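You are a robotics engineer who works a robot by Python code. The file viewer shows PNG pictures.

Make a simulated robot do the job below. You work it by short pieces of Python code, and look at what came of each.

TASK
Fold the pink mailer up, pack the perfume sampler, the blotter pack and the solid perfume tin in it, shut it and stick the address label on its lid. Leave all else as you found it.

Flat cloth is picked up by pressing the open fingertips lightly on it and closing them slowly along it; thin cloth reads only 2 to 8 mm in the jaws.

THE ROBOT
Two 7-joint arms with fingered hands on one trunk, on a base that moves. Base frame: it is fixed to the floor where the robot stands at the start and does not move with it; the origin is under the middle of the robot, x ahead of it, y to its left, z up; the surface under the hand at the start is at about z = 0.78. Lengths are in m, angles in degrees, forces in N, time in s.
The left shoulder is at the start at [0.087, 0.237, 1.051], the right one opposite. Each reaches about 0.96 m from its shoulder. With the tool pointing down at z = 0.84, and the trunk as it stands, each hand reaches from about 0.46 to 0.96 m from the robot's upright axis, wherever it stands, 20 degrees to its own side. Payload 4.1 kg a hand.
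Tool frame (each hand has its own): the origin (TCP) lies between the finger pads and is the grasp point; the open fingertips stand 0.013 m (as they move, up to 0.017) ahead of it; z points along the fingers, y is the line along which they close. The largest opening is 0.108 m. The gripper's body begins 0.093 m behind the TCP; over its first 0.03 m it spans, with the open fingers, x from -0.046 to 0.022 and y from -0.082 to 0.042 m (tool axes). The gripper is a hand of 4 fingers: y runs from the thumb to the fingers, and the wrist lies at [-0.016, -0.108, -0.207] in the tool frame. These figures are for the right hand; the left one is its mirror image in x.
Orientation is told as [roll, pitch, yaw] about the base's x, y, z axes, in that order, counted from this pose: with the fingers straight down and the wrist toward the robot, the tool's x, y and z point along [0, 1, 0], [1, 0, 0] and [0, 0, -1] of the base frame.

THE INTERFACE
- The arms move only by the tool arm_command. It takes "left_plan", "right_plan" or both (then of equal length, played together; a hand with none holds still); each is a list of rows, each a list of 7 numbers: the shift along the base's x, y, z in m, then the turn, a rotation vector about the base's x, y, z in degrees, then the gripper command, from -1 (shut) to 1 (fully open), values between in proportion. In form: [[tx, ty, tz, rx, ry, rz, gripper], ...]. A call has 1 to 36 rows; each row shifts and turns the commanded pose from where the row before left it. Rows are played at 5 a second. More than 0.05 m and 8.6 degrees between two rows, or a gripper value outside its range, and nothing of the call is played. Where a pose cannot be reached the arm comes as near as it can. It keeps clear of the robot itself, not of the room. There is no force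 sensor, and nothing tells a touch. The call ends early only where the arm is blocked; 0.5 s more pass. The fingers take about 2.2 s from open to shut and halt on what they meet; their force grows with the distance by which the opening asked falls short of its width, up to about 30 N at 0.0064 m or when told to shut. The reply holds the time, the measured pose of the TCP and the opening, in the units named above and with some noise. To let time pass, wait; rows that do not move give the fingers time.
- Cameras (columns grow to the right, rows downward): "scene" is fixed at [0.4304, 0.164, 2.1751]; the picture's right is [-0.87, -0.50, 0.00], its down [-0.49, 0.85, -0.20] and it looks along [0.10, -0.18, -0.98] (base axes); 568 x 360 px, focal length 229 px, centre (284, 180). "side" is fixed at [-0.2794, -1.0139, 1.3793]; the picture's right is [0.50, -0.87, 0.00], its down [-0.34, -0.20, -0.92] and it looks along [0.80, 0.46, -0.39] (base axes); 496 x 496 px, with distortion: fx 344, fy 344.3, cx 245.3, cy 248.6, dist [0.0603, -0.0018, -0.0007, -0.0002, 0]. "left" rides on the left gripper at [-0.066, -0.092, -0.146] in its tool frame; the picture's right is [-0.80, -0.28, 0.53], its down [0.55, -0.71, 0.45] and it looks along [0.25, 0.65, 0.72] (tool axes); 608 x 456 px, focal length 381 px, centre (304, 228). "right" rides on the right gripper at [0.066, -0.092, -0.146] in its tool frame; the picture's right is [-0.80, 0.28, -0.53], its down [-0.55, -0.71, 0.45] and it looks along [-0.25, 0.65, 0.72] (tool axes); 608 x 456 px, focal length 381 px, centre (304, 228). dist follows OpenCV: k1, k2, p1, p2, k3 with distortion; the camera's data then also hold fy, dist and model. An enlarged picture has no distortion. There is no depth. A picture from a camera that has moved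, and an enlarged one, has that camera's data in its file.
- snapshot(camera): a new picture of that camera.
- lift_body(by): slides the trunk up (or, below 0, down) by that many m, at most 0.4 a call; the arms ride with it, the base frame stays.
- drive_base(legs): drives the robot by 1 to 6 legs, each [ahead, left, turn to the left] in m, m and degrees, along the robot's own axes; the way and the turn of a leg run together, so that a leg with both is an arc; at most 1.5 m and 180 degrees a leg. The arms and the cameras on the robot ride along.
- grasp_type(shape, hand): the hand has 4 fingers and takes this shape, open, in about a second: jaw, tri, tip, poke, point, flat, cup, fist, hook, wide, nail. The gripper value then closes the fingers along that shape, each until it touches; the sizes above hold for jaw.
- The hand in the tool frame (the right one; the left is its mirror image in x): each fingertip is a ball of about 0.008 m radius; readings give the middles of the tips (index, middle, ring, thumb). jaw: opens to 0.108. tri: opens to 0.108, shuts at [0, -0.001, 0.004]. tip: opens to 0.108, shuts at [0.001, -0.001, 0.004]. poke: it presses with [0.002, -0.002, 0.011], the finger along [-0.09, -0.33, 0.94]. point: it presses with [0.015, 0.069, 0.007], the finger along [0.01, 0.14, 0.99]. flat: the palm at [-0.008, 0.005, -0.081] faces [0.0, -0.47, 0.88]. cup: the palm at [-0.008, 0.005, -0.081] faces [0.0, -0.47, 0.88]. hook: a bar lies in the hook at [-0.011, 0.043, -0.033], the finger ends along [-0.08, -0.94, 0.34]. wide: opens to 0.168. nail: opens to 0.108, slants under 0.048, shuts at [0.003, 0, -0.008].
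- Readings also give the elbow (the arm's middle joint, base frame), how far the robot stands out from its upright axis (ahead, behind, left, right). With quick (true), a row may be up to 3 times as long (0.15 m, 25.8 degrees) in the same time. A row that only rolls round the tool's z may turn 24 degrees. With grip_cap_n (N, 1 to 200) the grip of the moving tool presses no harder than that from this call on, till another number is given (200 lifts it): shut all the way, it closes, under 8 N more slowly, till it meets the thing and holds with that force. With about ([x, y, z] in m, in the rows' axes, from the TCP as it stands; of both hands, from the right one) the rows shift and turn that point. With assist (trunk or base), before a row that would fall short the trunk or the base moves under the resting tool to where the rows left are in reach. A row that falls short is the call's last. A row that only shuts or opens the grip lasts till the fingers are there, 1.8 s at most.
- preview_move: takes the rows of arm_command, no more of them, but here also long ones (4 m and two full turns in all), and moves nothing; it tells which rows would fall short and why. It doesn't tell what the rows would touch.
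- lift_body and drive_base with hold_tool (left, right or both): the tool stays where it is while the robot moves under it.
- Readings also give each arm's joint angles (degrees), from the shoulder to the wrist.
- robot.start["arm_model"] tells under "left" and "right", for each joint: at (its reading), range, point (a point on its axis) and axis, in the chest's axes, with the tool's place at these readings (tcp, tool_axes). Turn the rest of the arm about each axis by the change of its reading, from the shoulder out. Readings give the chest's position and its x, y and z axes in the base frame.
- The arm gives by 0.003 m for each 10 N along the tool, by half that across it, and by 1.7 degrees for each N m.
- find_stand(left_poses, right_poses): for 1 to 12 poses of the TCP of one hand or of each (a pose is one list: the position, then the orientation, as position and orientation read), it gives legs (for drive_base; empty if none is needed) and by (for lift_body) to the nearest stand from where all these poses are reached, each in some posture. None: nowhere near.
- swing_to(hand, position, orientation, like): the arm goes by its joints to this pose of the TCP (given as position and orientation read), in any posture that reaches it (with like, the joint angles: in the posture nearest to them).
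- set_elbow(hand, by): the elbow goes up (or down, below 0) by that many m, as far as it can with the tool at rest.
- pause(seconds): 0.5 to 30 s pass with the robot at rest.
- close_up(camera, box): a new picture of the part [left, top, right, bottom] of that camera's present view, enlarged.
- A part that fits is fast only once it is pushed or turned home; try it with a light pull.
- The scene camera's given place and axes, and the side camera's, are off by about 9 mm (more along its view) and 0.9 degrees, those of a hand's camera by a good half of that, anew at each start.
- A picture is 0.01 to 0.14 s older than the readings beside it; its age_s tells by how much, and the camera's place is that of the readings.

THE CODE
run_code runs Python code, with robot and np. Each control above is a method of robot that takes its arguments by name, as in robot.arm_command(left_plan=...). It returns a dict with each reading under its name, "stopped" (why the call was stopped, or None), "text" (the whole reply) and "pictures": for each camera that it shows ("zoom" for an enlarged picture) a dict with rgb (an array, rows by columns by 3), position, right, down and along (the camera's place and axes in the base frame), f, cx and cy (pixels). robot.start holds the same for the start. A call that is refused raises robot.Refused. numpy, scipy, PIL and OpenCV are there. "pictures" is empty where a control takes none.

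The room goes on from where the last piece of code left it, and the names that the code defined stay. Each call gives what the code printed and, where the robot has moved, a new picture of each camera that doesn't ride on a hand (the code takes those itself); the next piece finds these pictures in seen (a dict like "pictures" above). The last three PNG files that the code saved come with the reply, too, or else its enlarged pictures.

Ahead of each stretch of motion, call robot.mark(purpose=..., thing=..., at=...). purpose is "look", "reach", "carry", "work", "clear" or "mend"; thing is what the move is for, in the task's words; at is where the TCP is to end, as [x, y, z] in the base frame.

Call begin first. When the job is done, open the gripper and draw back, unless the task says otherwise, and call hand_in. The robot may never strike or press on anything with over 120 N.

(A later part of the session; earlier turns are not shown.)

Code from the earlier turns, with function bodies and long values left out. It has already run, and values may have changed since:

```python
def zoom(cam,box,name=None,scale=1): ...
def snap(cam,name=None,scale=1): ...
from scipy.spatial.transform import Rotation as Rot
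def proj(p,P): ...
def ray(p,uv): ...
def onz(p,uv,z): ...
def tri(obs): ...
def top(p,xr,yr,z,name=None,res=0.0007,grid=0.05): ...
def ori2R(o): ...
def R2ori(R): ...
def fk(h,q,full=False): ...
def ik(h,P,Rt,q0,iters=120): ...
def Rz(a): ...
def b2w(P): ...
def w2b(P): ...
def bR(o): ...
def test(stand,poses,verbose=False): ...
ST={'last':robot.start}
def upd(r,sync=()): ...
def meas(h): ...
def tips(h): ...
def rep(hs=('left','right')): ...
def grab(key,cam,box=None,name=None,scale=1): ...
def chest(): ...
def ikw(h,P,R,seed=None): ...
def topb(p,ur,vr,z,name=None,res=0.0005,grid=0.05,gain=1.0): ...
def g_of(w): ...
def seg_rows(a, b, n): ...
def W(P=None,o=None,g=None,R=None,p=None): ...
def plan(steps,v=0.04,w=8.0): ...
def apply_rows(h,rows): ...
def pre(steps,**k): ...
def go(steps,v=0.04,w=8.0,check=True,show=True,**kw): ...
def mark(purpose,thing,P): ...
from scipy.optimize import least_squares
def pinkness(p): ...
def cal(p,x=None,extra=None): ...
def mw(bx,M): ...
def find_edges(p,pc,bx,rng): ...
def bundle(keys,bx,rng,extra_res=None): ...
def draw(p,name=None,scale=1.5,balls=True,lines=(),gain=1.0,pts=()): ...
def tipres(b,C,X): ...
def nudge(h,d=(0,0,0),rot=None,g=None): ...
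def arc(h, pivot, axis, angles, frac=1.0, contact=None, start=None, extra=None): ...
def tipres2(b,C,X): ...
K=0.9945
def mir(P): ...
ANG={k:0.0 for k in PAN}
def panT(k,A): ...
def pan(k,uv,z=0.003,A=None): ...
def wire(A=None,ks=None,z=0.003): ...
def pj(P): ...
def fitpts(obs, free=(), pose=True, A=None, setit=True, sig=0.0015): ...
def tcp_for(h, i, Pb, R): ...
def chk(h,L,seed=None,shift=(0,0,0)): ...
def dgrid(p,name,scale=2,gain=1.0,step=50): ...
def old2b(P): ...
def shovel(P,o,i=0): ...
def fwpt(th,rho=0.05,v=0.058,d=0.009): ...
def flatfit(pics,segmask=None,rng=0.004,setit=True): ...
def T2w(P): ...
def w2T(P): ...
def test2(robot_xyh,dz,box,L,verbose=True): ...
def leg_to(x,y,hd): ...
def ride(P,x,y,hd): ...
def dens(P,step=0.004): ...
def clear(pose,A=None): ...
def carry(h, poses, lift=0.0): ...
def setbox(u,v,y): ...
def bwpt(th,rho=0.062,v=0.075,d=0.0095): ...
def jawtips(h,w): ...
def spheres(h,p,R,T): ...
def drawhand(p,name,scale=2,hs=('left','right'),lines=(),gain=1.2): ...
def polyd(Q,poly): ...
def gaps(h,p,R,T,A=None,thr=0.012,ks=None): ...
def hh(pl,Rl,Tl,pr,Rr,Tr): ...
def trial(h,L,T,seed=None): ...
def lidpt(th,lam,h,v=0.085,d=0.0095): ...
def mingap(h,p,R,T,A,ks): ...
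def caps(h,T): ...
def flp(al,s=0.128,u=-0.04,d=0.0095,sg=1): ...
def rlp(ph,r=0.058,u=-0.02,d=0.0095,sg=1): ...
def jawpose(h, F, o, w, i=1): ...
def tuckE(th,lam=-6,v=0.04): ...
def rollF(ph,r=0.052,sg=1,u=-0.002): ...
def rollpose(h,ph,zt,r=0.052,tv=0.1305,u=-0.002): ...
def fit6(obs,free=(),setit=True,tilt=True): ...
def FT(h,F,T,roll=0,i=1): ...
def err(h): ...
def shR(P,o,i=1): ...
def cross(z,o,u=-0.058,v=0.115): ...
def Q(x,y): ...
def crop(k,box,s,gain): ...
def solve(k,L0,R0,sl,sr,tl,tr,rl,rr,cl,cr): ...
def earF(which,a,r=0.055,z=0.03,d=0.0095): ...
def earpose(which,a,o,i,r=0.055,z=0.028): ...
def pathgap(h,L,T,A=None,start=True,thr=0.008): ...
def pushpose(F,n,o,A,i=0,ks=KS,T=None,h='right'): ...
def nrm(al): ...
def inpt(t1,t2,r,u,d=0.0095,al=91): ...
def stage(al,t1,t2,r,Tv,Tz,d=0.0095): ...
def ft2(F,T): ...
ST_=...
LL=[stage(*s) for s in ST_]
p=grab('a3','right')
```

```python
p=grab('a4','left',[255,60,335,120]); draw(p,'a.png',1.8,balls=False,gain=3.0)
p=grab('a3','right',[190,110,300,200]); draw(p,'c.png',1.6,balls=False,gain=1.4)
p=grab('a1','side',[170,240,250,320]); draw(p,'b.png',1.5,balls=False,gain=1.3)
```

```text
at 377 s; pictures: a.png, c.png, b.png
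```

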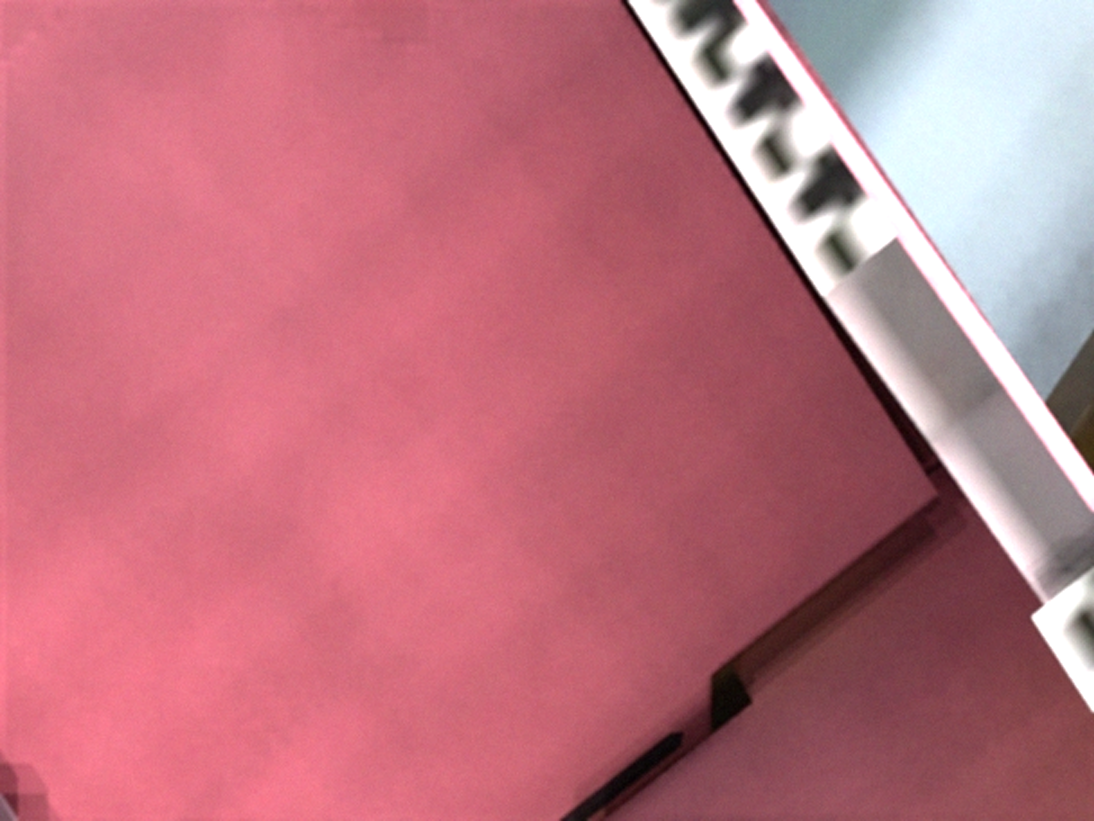

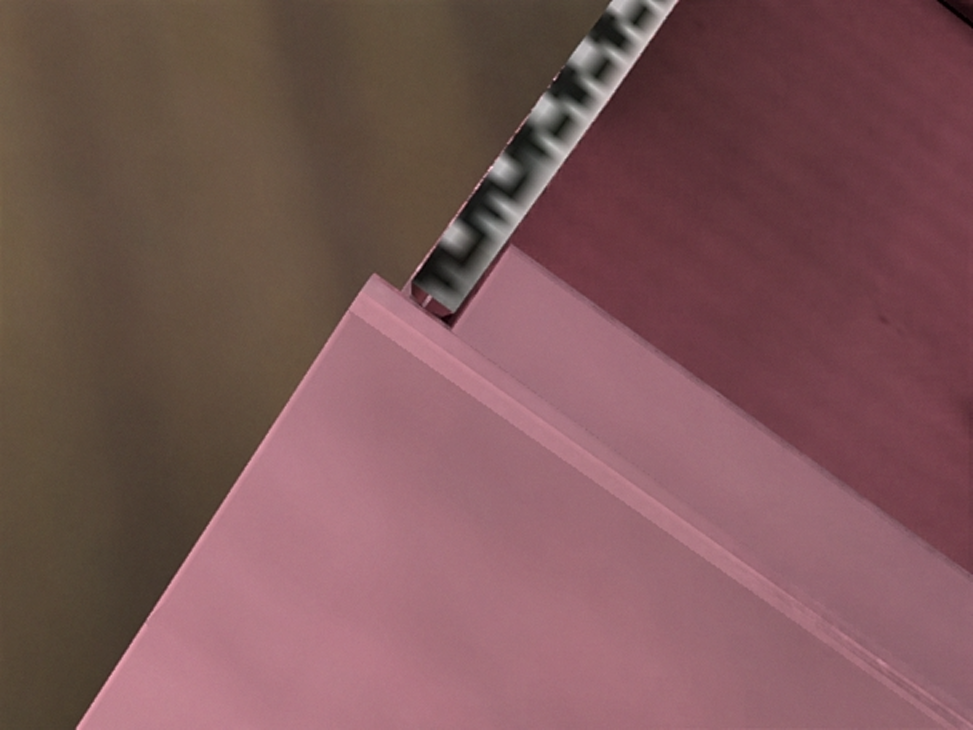

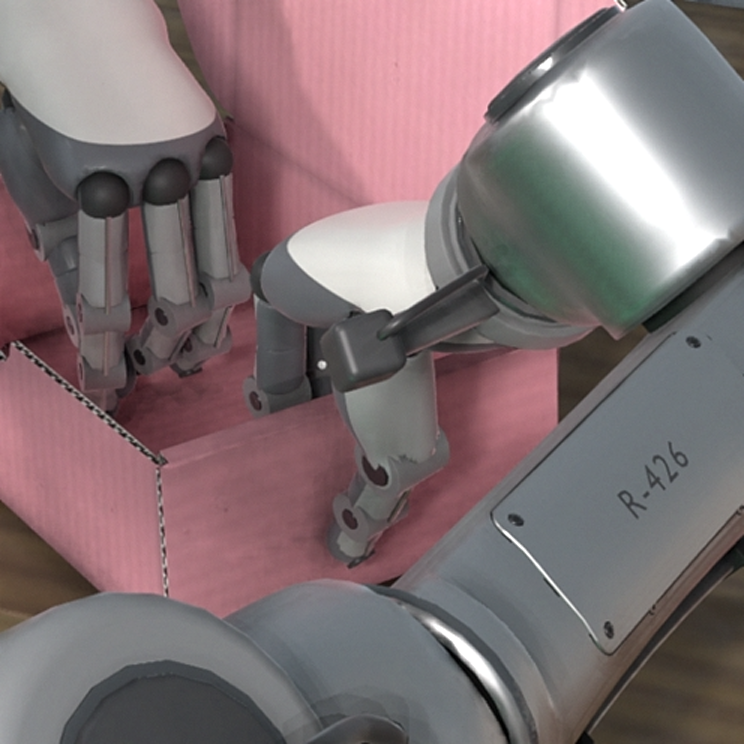

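```python
p=grab('a4','left',[250,95,330,155]); draw(p,'a.png',1.6,balls=False,gain=3.0)
mark('work','right inner side panel',[-0.011,-0.1155,0.026])
go([{'right':W([-0.011,-0.1155,0.026],[0,-2,90],-1),'n':3}],grip_cap_n=200)
print(np.round(w2b(tips('right')),4))
p=grab('a5','left',[250,95,330,155]); draw(p,'b.png',1.6,balls=False,gain=3.0)
```

```text
t 378.2 stopped None
right box [-0.011  -0.1149  0.0307] ori [ 0.1 -2.3 89.6] err mm [-0.   0.6  4.7] w 0.0081 q [  54.   13.  -34.   52. -105.   72.  116.] elbow [-0.26 -0.43  0.21]
[[-0.023  -0.1057  0.0279]
 [-0.0011 -0.1056  0.0288]
 [ 0.0167 -0.1051  0.0323]
 [-0.0115 -0.1242  0.0286]]
at 378 s; pictures: scene, side, a.png, b.png
```

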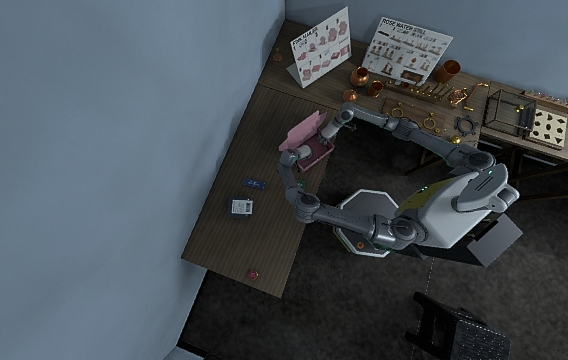

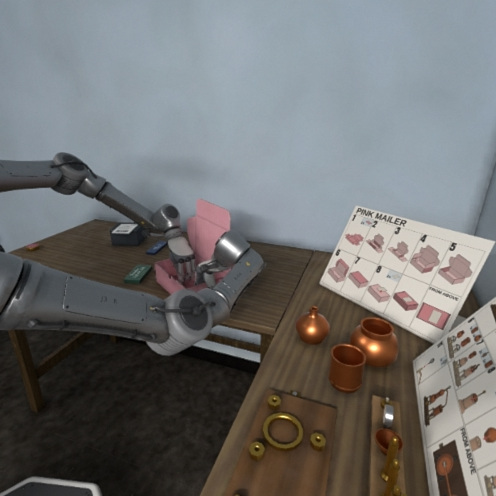

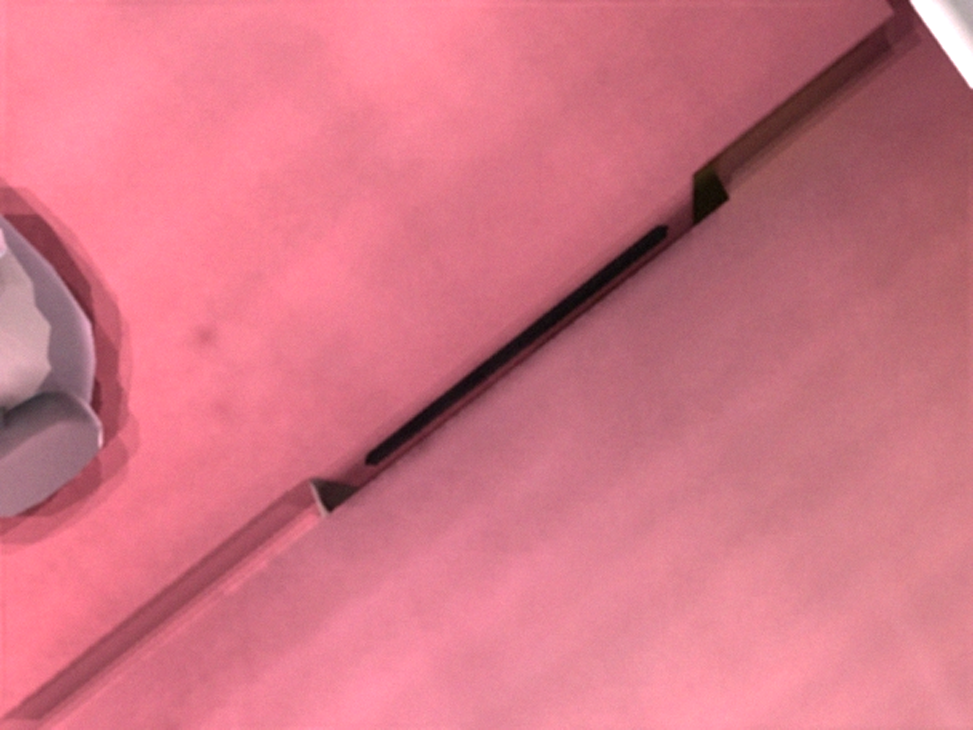

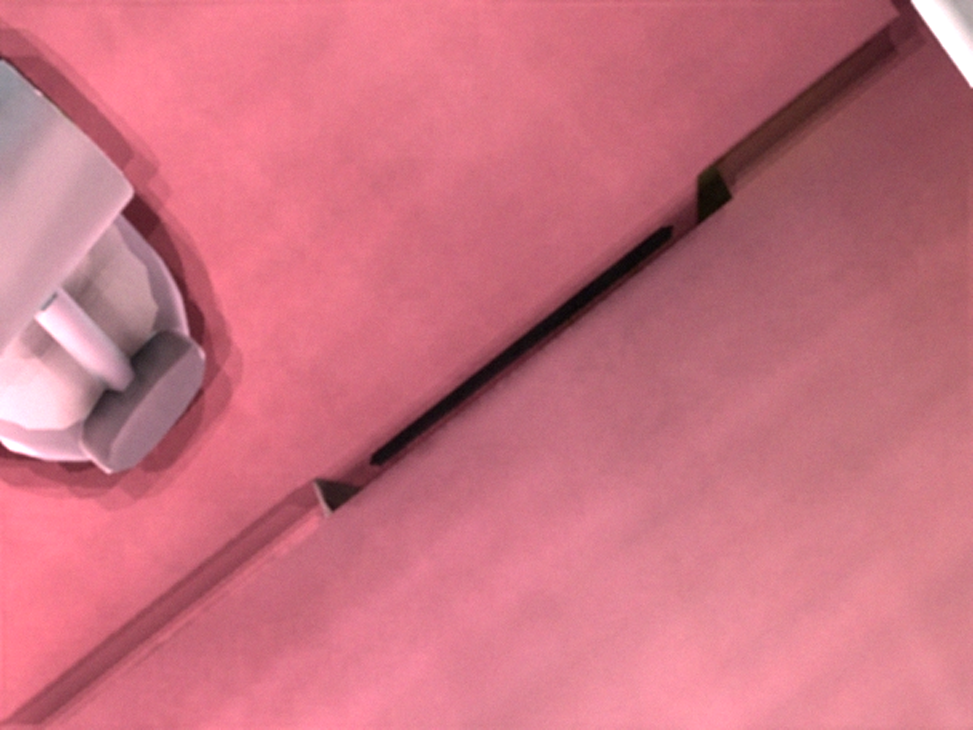

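```python
mark('clear','right side wall',[-0.011,-0.1155,0.034])
go([{'right':W([-0.011,-0.1155,0.030],[0,-2,90],g_of(0.016)),'n':2},{'right':W([-0.011,-0.1155,0.034],[0,-2,90],g_of(0.034)),'n':3}])
print(np.round(w2b(tips('right')),4))
p=grab('a5','left',[250,95,330,155]); draw(p,'a.png',1.6,balls=False,gain=3.0)
p=grab('a2','left'); draw(p,'b.png',2,balls=False,gain=2.0)
p=grab('a3','right'); draw(p,'c.png',2,balls=False,gain=1.4)
```

```text
t 380.5 stopped None
right box [-0.0114 -0.1178  0.0333] ori [ 0.1 -2.2 89.9] err mm [-0.4 -2.3 -0.7] w 0.0327 q [  54.   13.  -34.   53. -105.   73.  117.] elbow [-0.26 -0.43  0.21]
[[-0.0206 -0.0935  0.03  ]
 [-0.0005 -0.0928  0.03  ]
 [ 0.0153 -0.0931  0.0338]
 [-0.0095 -0.1428  0.0288]]
at 380 s; pictures: scene, side, a.png, b.png, c.png
```

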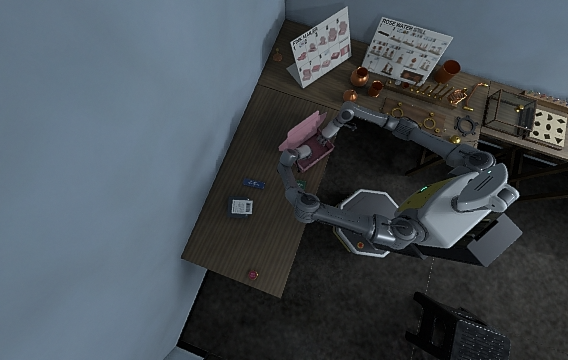

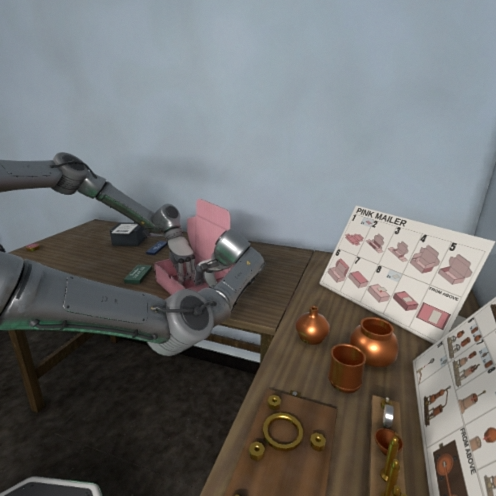

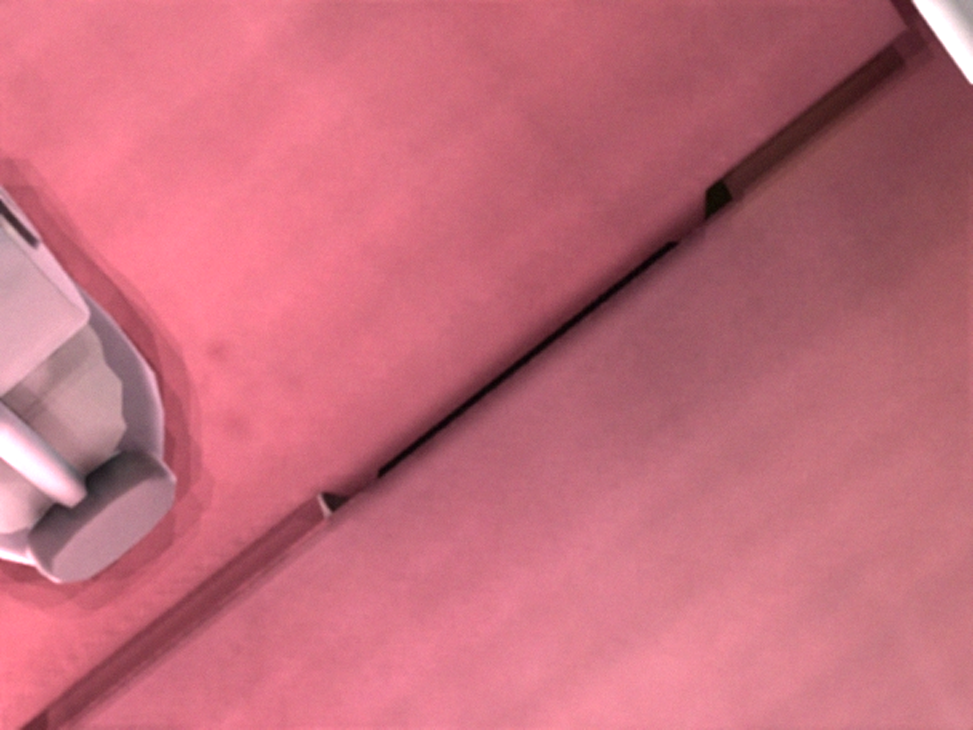

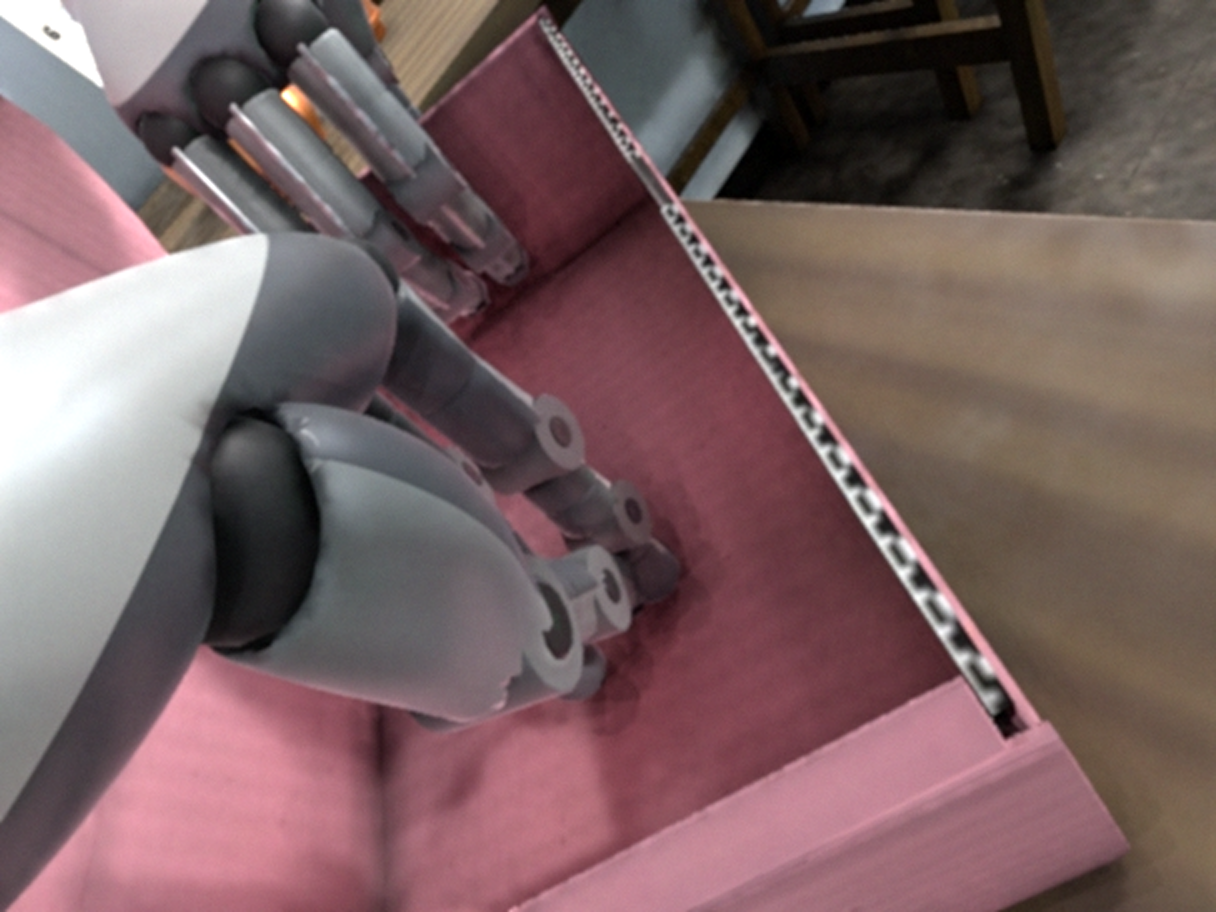

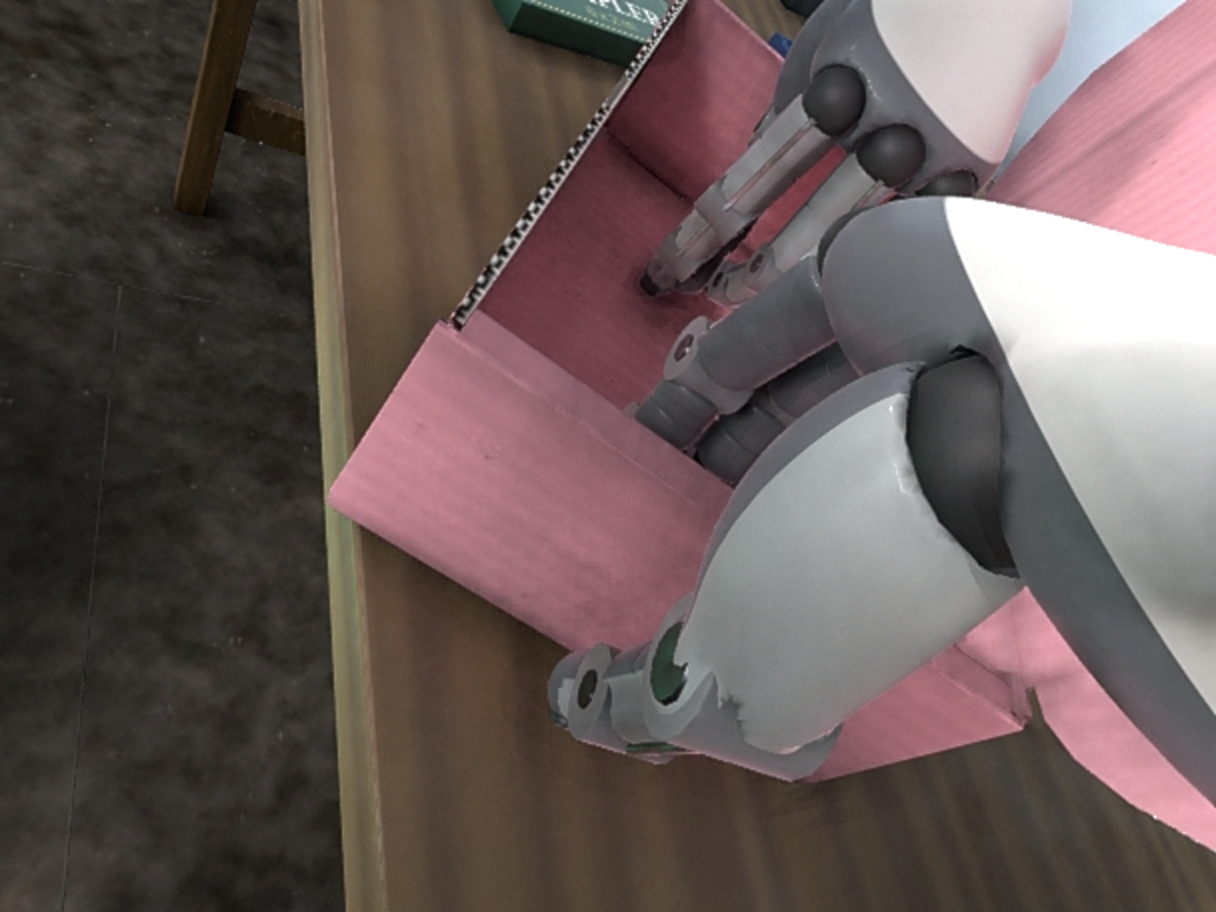

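```python
ANG.update(sideR=89.5,spineR=86,inR=94.5)
p=grab('a1','side',[140,185,270,315]); draw(p,'a.png',2,lines=wire(ks=['lid','tuck','dustL','dustR','front','sideL']),gain=1.2)
p=grab('a6','scene',[270,100,350,180]); draw(p,'b.png',2.5,lines=wire(ks=['lid','tuck','dustL','dustR','front','sideL','sideR']),gain=1.5)
p=grab('a7','side',[320,195,496,345]); draw(p,'c.png',2,balls=False,gain=1.1)
```

```text
at 380 s; pictures: a.png, b.png, c.png
```

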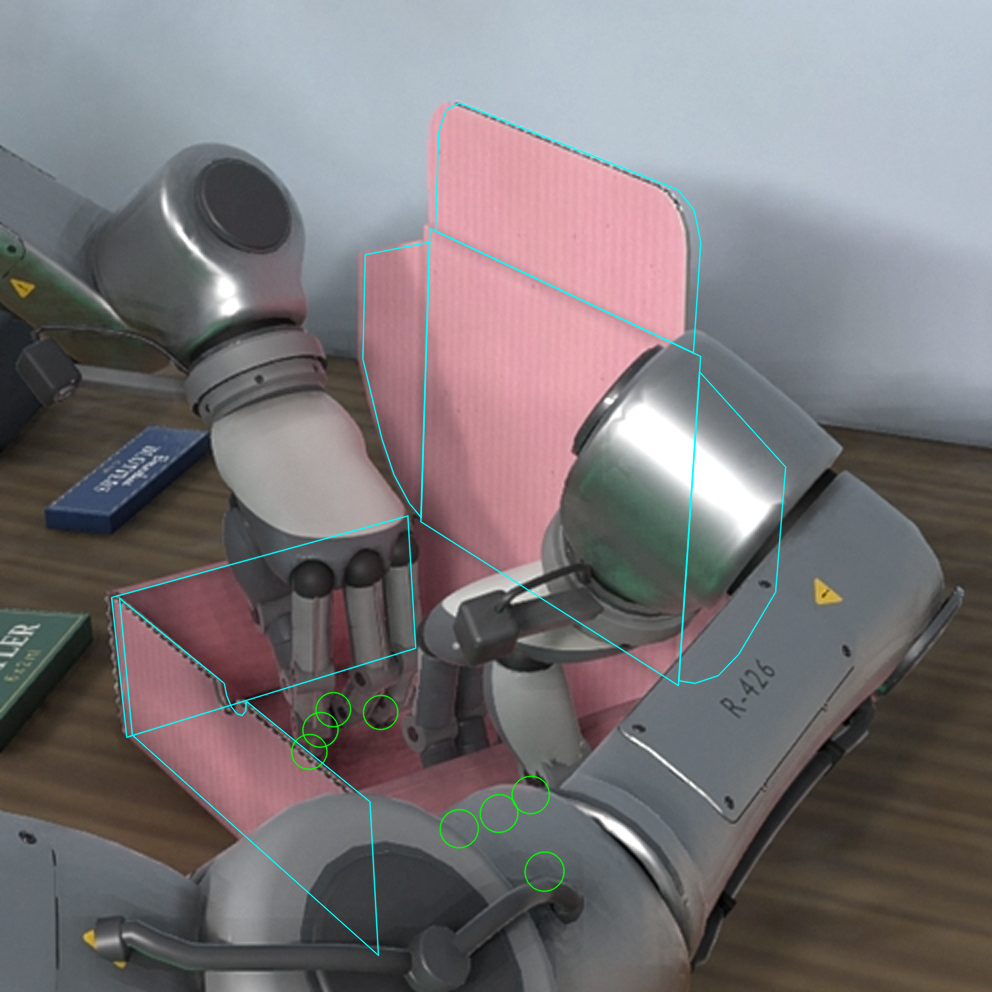

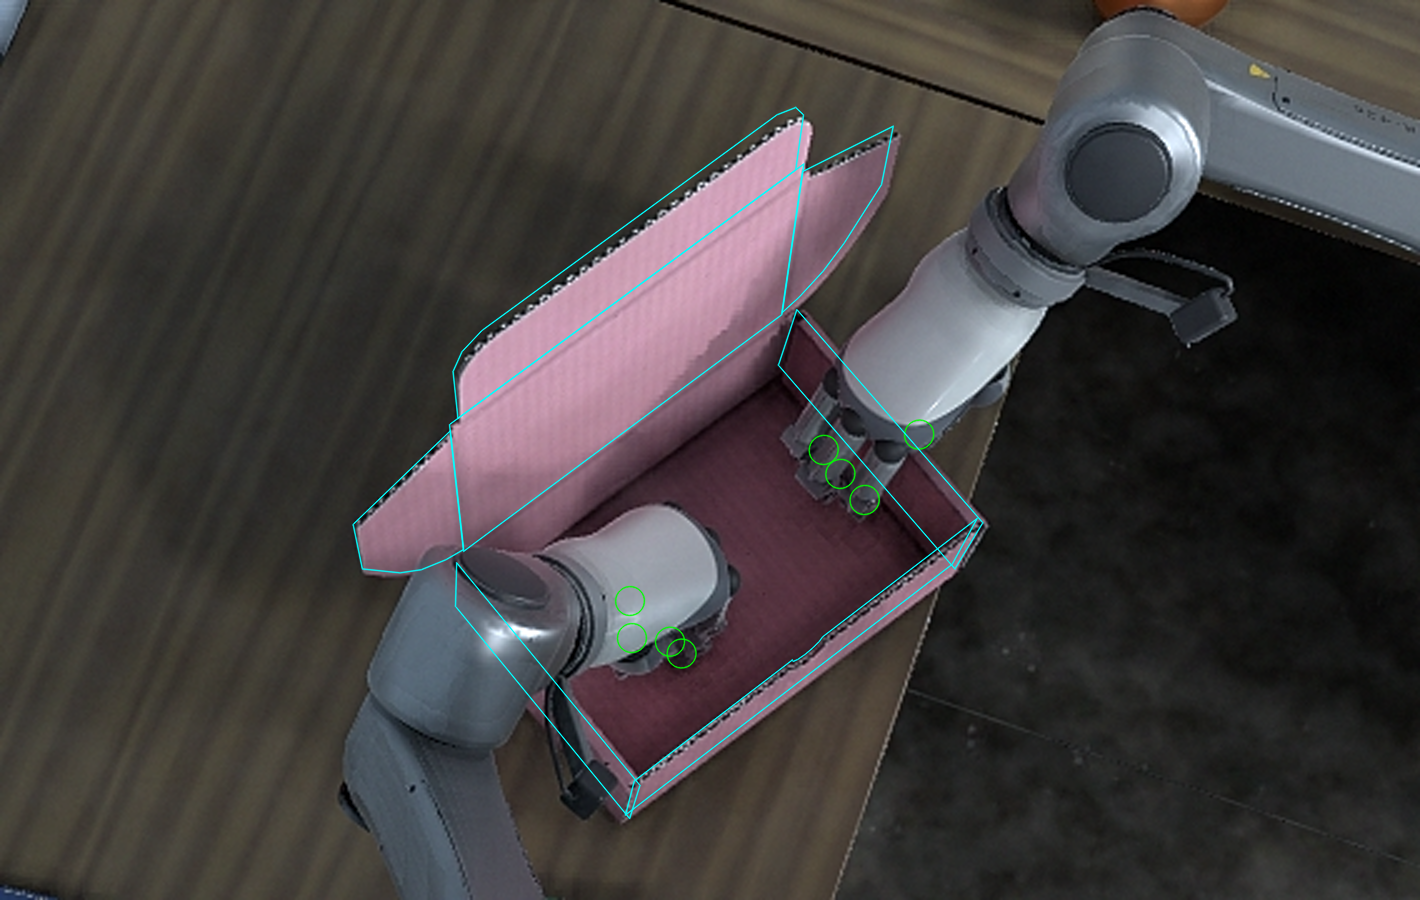

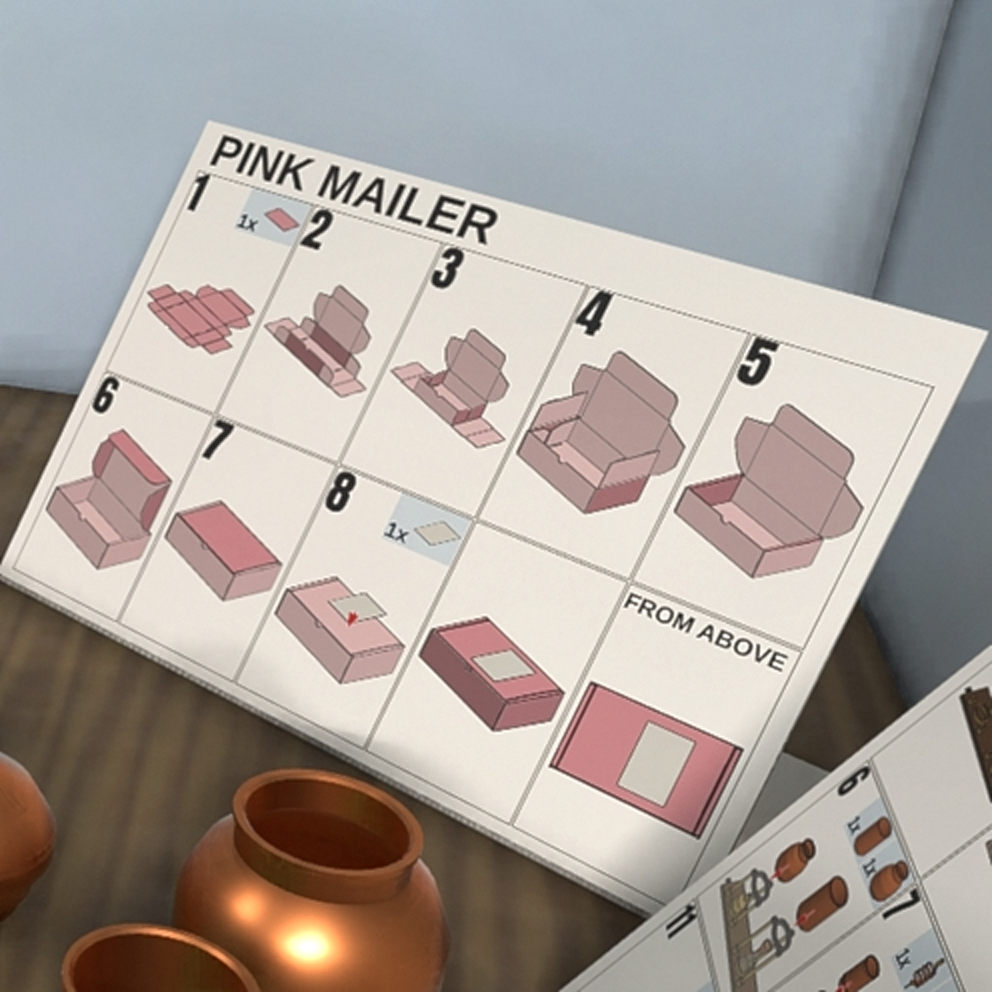

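```python
ANG.update(back=85.6,lid=0.0)
def tuckpt(tau,r,v,d=0.0095,A=None):
    B={**ANG,**(A or {}),'tuck':tau}; return pan('tuck',(0.2993+r/K,v/K),0.0015-d,B)[0]
def lidin(h,v,d=0.0095,A=None):
    return pan('lid',(0.1492+h/K,v/K),0.0015+d,{**ANG,**(A or {})})[0]
def sidepose(h,F,T,roll,i=0,g0=60):
    F=np.array(F);T=np.array(T); d=(F-T)[[0,2]]
    def r(x): t=jawtips(h,x[1]); return (ori2R([roll,-x[0],0])@(t[i]-t[3]))[[0,2]]-d
    x=least_squares(r,[g0,0.03],x_scale=[10,0.01]).x; o=[roll,-float(x[0]),0]
    return jawpose(h,F,o,x[1],i),o,float(x[1])
for roll in (90,70,55):
    print('roll',roll); q=ST['last']['right_joint angles']
    for tau,r,T in [(0,0.042,lidin(0.136,-0.085)),(25,0.042,lidin(0.136,-0.085)),(50,0.04,lidin(0.13,-0.085)),(75,0.04,lidin(0.12,-0.085,0.03)),(95,0.04,lidin(0.11,-0.085,0.04))]:
        P,o,w=sidepose('right',tuckpt(tau,r,-0.085),T,roll)
        q,ep,er,mg=ikw('right',b2w(P),bR(o),q); c,Rc=chest(); el=w2b(Rc@fk('right',q,True)[2][3]+c)
        print(tau,np.round(P,3),np.round(o),'w %.3f'%w,'q',np.round(q).astype(int),'mg %d'%mg,'!!' if ep>0.002 or er>1 else '','el',np.round(el,2),gaps('right',b2w(P),bR(o),jawtips('right',w),dict(tuck=tau)))
print([j['range'] for j in robot.start['arm_model']['right']['joints']] if 'joints' in robot.start['arm_model']['right'] else robot.start['arm_model']['right'].keys())
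```

```text
roll 90
0 [ 0.098 -0.089  0.235] [ 90. -56.   0.] w 0.042 q [ 54   2 -29  29 -12  61  90] mg 25  el [-0.27 -0.36  0.2 ] {'lid': 'th 0', 'tuck': 'f0 0', 'dustR': 'th 1'}
25 [ 0.089 -0.089  0.236] [ 90. -74.   0.] w 0.038 q [  71    5 -122   21   86   87   62] mg 18  el [-0.24 -0.35  0.27] {'lid': 'th 0', 'tuck': 'f0 0', 'dustR': 'th -1'}
50 [ 0.081 -0.089  0.23 ] [ 90. -90.   0.] w 0.037 q [  76   10 -130   34   89   96   42] mg 16 !! el [-0.22 -0.37  0.3 ] {'lid': 'th -0', 'tuck': 'f0 -0', 'dustR': 'th -5'}
75 [ 0.064 -0.089  0.219] [ 90. -81.   0.] w 0.032 q [  66    7 -101   23   61   87   55] mg 20  el [-0.24 -0.37  0.25] {'lid': 'f2 7', 'tuck': 'f0 -0', 'dustR': 'palm 2'}
95 [ 0.056 -0.089  0.208] [ 90. -74.   0.] w 0.028 q [ 59  12 -75  36  37  73  59] mg 34  el [-0.26 -0.41  0.22] {'lid': 'f2 -6', 'tuck': 'f2 -8', 'dustR': 'palm -3'}
roll 70
0 [ 0.097 -0.092  0.235] [ 70. -57.   0.] w 0.042 q [ 41   6 -26  59 -25  29  88] mg 28  el [-0.32 -0.41  0.14] {'lid': 'th 0', 'tuck': 'f0 -3', 'dustR': 'th 9'}
25 [ 0.088 -0.092  0.237] [ 70. -75.   0.] w 0.039 q [ 44   9 -36  55  -2  43  58] mg 31  el [-0.31 -0.42  0.16] {'lid': 'th 0', 'tuck': 'f0 -1', 'dustR': 'th 8'}
50 [ 0.079 -0.092  0.23 ] [ 70. -91.   0.] w 0.038 q [ 50  11 -49  45  14  61  39] mg 33  el [-0.28 -0.42  0.18] {'lid': 'th 0', 'tuck': 'f0 -0', 'dustR': 'th 6'}
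75 [ 0.063 -0.092  0.22 ] [ 70. -82.   0.] w 0.032 q [ 45  15 -51  61  21  47  39] mg 38  el [-0.3  -0.46  0.16] {'lid': 'f2 8', 'tuck': 'f0 -0'}
95 [ 0.055 -0.092  0.208] [ 70. -75.   0.] w 0.028 q [ 43  18 -53  68  26  40  38] mg 40  el [-0.31 -0.47  0.16] {'lid': 'f2 -2', 'tuck': 'f2 -9', 'dustR': 'f2 4'}
roll 55
0 [ 0.096 -0.093  0.236] [ 55. -58.   0.] w 0.042 q [ 37   5 -26  71 -35  12  85] mg 27  el [-0.35 -0.41  0.12] {'lid': 'th 0', 'tuck': 'f0 -7', 'dustR': 'th 10'}
25 [ 0.086 -0.093  0.237] [ 55. -77.   0.] w 0.039 q [ 36   4 -28  69  -7  26  45] mg 27  el [-0.35 -0.4   0.12] {'lid': 'th 0', 'tuck': 'f0 -5', 'dustR': 'th 9'}
50 [ 0.078 -0.093  0.23 ] [ 55. -93.   0.] w 0.038 q [ 41   9 -40  61  14  45  22] mg 31  el [-0.32 -0.42  0.14] {'lid': 'th 0', 'tuck': 'f0 -3', 'dustR': 'th 9'}
75 [ 0.061 -0.093  0.22 ] [ 55. -84.   0.] w 0.032 q [ 37  13 -43  75  25  31  17] mg 35  el [-0.34 -0.45  0.12] {'lid': 'f2 11', 'tuck': 'f0 -0'}
95 [ 0.053 -0.093  0.208] [ 55. -77.   0.] w 0.028 q [ 35  14 -43  82  33  22  13] mg 36  el [-0.36 -0.46  0.12] {'lid': 'f2 4', 'tuck': 'f2 -4', 'dustR': 'f2 6'}
dict_keys(['at', 'range', 'point', 'axis', 'slides', 'tcp', 'tool_axes'])
at 380 s; pictures: none, as the robot has not moved
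```

```python
RO=74
def tuckpose(tau,r,T,d=0.0095,v=-0.088): return sidepose('right',tuckpt(tau,r,v,d),T,RO)
def gpose(tau,r,g,w,v=-0.088):
    o=[RO,-g,0]; return jawpose('right',tuckpt(tau,r,v),o,w,0),o,w
P1,o1,w1=tuckpose(0,0.042,lidin(0.134,-0.088,0.017),0.019)
P0=P1+np.array([-0.004,-0.045,0.004])
app=[([-0.011,-0.118,0.105],[0,-8,88],0.036),([0.02,-0.15,0.20],R2ori(Rot.from_rotvec(0.6*Rot.from_matrix(ori2R(o1)@ori2R([0,-8,88]).T).as_rotvec()).as_matrix()@ori2R([0,-8,88])),0.045),(P0+[-0.02,-0.003,-0.002],o1,w1),(P0+[0,0.012,-0.002],o1,w1),(P1,o1,w1)]
wk=[(tuckpose(0,0.042,lidin(0.135,-0.088,0.010),0.011),0),(tuckpose(25,0.042,lidin(0.135,-0.088)),25),(tuckpose(48,0.042,lidin(0.131,-0.088)),48),(gpose(70,0.045,92,0.037),70),(gpose(90,0.048,96,0.037),90)]
q=ST['last']['right_joint angles']; Tl=ST['last']['left_fingertips']
for (P,o,w),tau in [(a,0) for a in app]+wk:
    q,ep,er,mg=ikw('right',b2w(P),bR(o),q); c,Rc=chest(); el=w2b(Rc@fk('right',q,True)[2][3]+c)
    print(tau,np.round(P,3),np.round(o),'w %.3f'%w,'q',np.round(q).astype(int),'mg %d'%mg,'!!' if ep>0.002 or er>1 else '','el',np.round(el,2),gaps('right',b2w(P),bR(o),jawtips('right',w),dict(tuck=tau)),hh(*meas('left'),Tl,b2w(P),bR(o),jawtips('right',w)))
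print(pathgap('right',app[:1],jawtips('right',0.034)),pathgap('right',app,jawtips('right',w1),start=False))
pre([{'right':W(P,o,g_of(w))} for P,o,w in app+[x[0] for x in wk]])
```

```text
0 [-0.011 -0.118  0.105] [ 0 -8 88] w 0.036 q [ 65  27 -61  60 -73  57 121] mg 49  el [-0.23 -0.49  0.29] {} f1-f1 88
0 [ 0.02 -0.15  0.2 ] [ 33. -42.  46.] w 0.045 q [ 52  38 -60  76 -20  28 106] mg 60  el [-0.29 -0.58  0.25] {} palm-f0 175
0 [ 0.073 -0.142  0.236] [ 74. -44.   0.] w 0.051 q [ 40  23 -43  78   7  16  84] mg 46  el [-0.32 -0.52  0.16] {} palm-th 182
0 [ 0.093 -0.127  0.236] [ 74. -44.   0.] w 0.051 q [ 44  23 -47  74  18  16  76] mg 45  el [-0.3  -0.51  0.18] {'dustR': 'th 12'} palm-th 174
0 [ 0.097 -0.094  0.234] [ 74. -44.   0.] w 0.051 q [ 46  20 -48  73  25  15  68] mg 42  el [-0.3  -0.48  0.18] {'lid': 'th 7', 'tuck': 'f0 9'} palm-th 148
0 [ 0.097 -0.094  0.235] [ 74. -55.   0.] w 0.043 q [ 48  19 -51  68  28  26  59] mg 42  el [-0.29 -0.48  0.18] {'lid': 'th 1', 'tuck': 'f0 0', 'dustR': 'th 7'} palm-th 151
25 [ 0.088 -0.094  0.236] [ 74. -75.   0.] w 0.040 q [ 51  17 -56  57  27  47  47] mg 40  el [-0.28 -0.46  0.19] {'lid': 'th 0', 'tuck': 'f0 -0', 'dustR': 'th 6'} palm-th 151
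48 [ 0.08  -0.094  0.232] [ 74. -91.   0.] w 0.039 q [ 56  13 -63  43  28  66  38] mg 36  el [-0.26 -0.42  0.21] {'lid': 'th 0', 'tuck': 'f0 0', 'dustR': 'th 5'} palm-th 149
70 [ 0.065 -0.094  0.223] [ 74 -92   0] w 0.037 q [ 53  15 -62  47  27  65  36] mg 37  el [-0.27 -0.44  0.2 ] {'tuck': 'f0 -0'} palm-th 139
90 [ 0.057 -0.094  0.21 ] [ 74 -96   0] w 0.037 q [ 53  13 -64  43  27  71  33] mg 36  el [-0.27 -0.43  0.2 ] {'lid': 'f2 12', 'tuck': 'f0 0'} palm-th 130
{} {'tuck': (7.0, 'f0', 3, 0.33), 'lid': (7.0, 'th', 3, 1.0)}
26 rows; every row is in reach
at 380 s; pictures: scene, side
```

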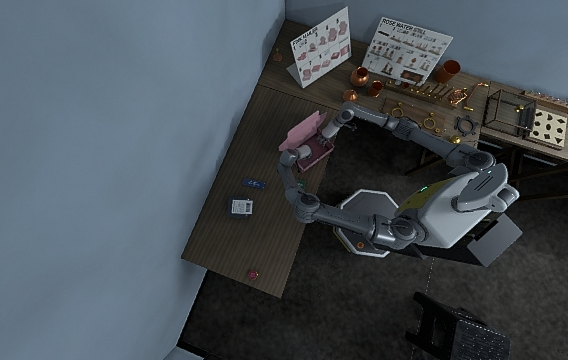

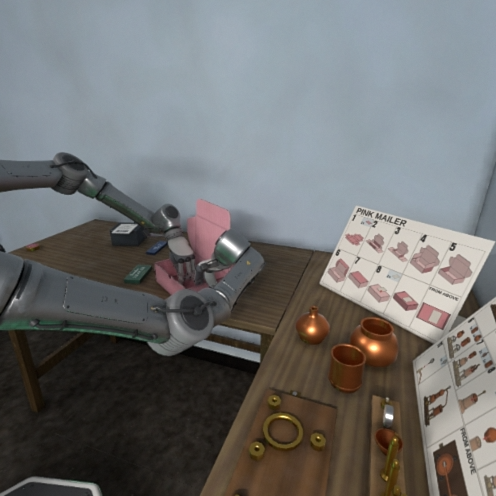

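```python
mark('reach','tuck flap',app[3][0])
go([{'right':W(P,o,g_of(w))} for P,o,w in app[:4]],grip_cap_n=200)
print(np.round(w2b(tips('right')),4))
p=grab('a1','side',[140,185,270,315]); draw(p,'a.png',2,lines=wire(ks=['lid','tuck','dustL','dustR','front','sideL','sideR']),gain=1.2)
p=grab('a6','scene',[270,100,350,180]); draw(p,'b.png',2,lines=wire(ks=['lid','tuck','dustL','dustR','front','sideL','sideR']),gain=1.5)
p=grab('a3','right'); draw(p,'c.png',2,lines=wire(ks=['lid','tuck','dustL','dustR','front','sideL','sideR']),gain=1.2)
```

```text
t 384.0 stopped None
right box [ 0.0924 -0.1281  0.234 ] ori [ 74.1 -44.3  -0.2] err mm [-0.8 -0.8 -1.9] w 0.0505 q [ 38.   1.  -6.  60. -65.  38. 126.] elbow [-0.34 -0.39  0.13]
[[ 0.1105 -0.1218  0.2622]
 [ 0.1245 -0.1263  0.2503]
 [ 0.1345 -0.1354  0.2387]
 [ 0.0711 -0.1263  0.2074]]
at 384 s; pictures: scene, side, a.png, b.png, c.png
```

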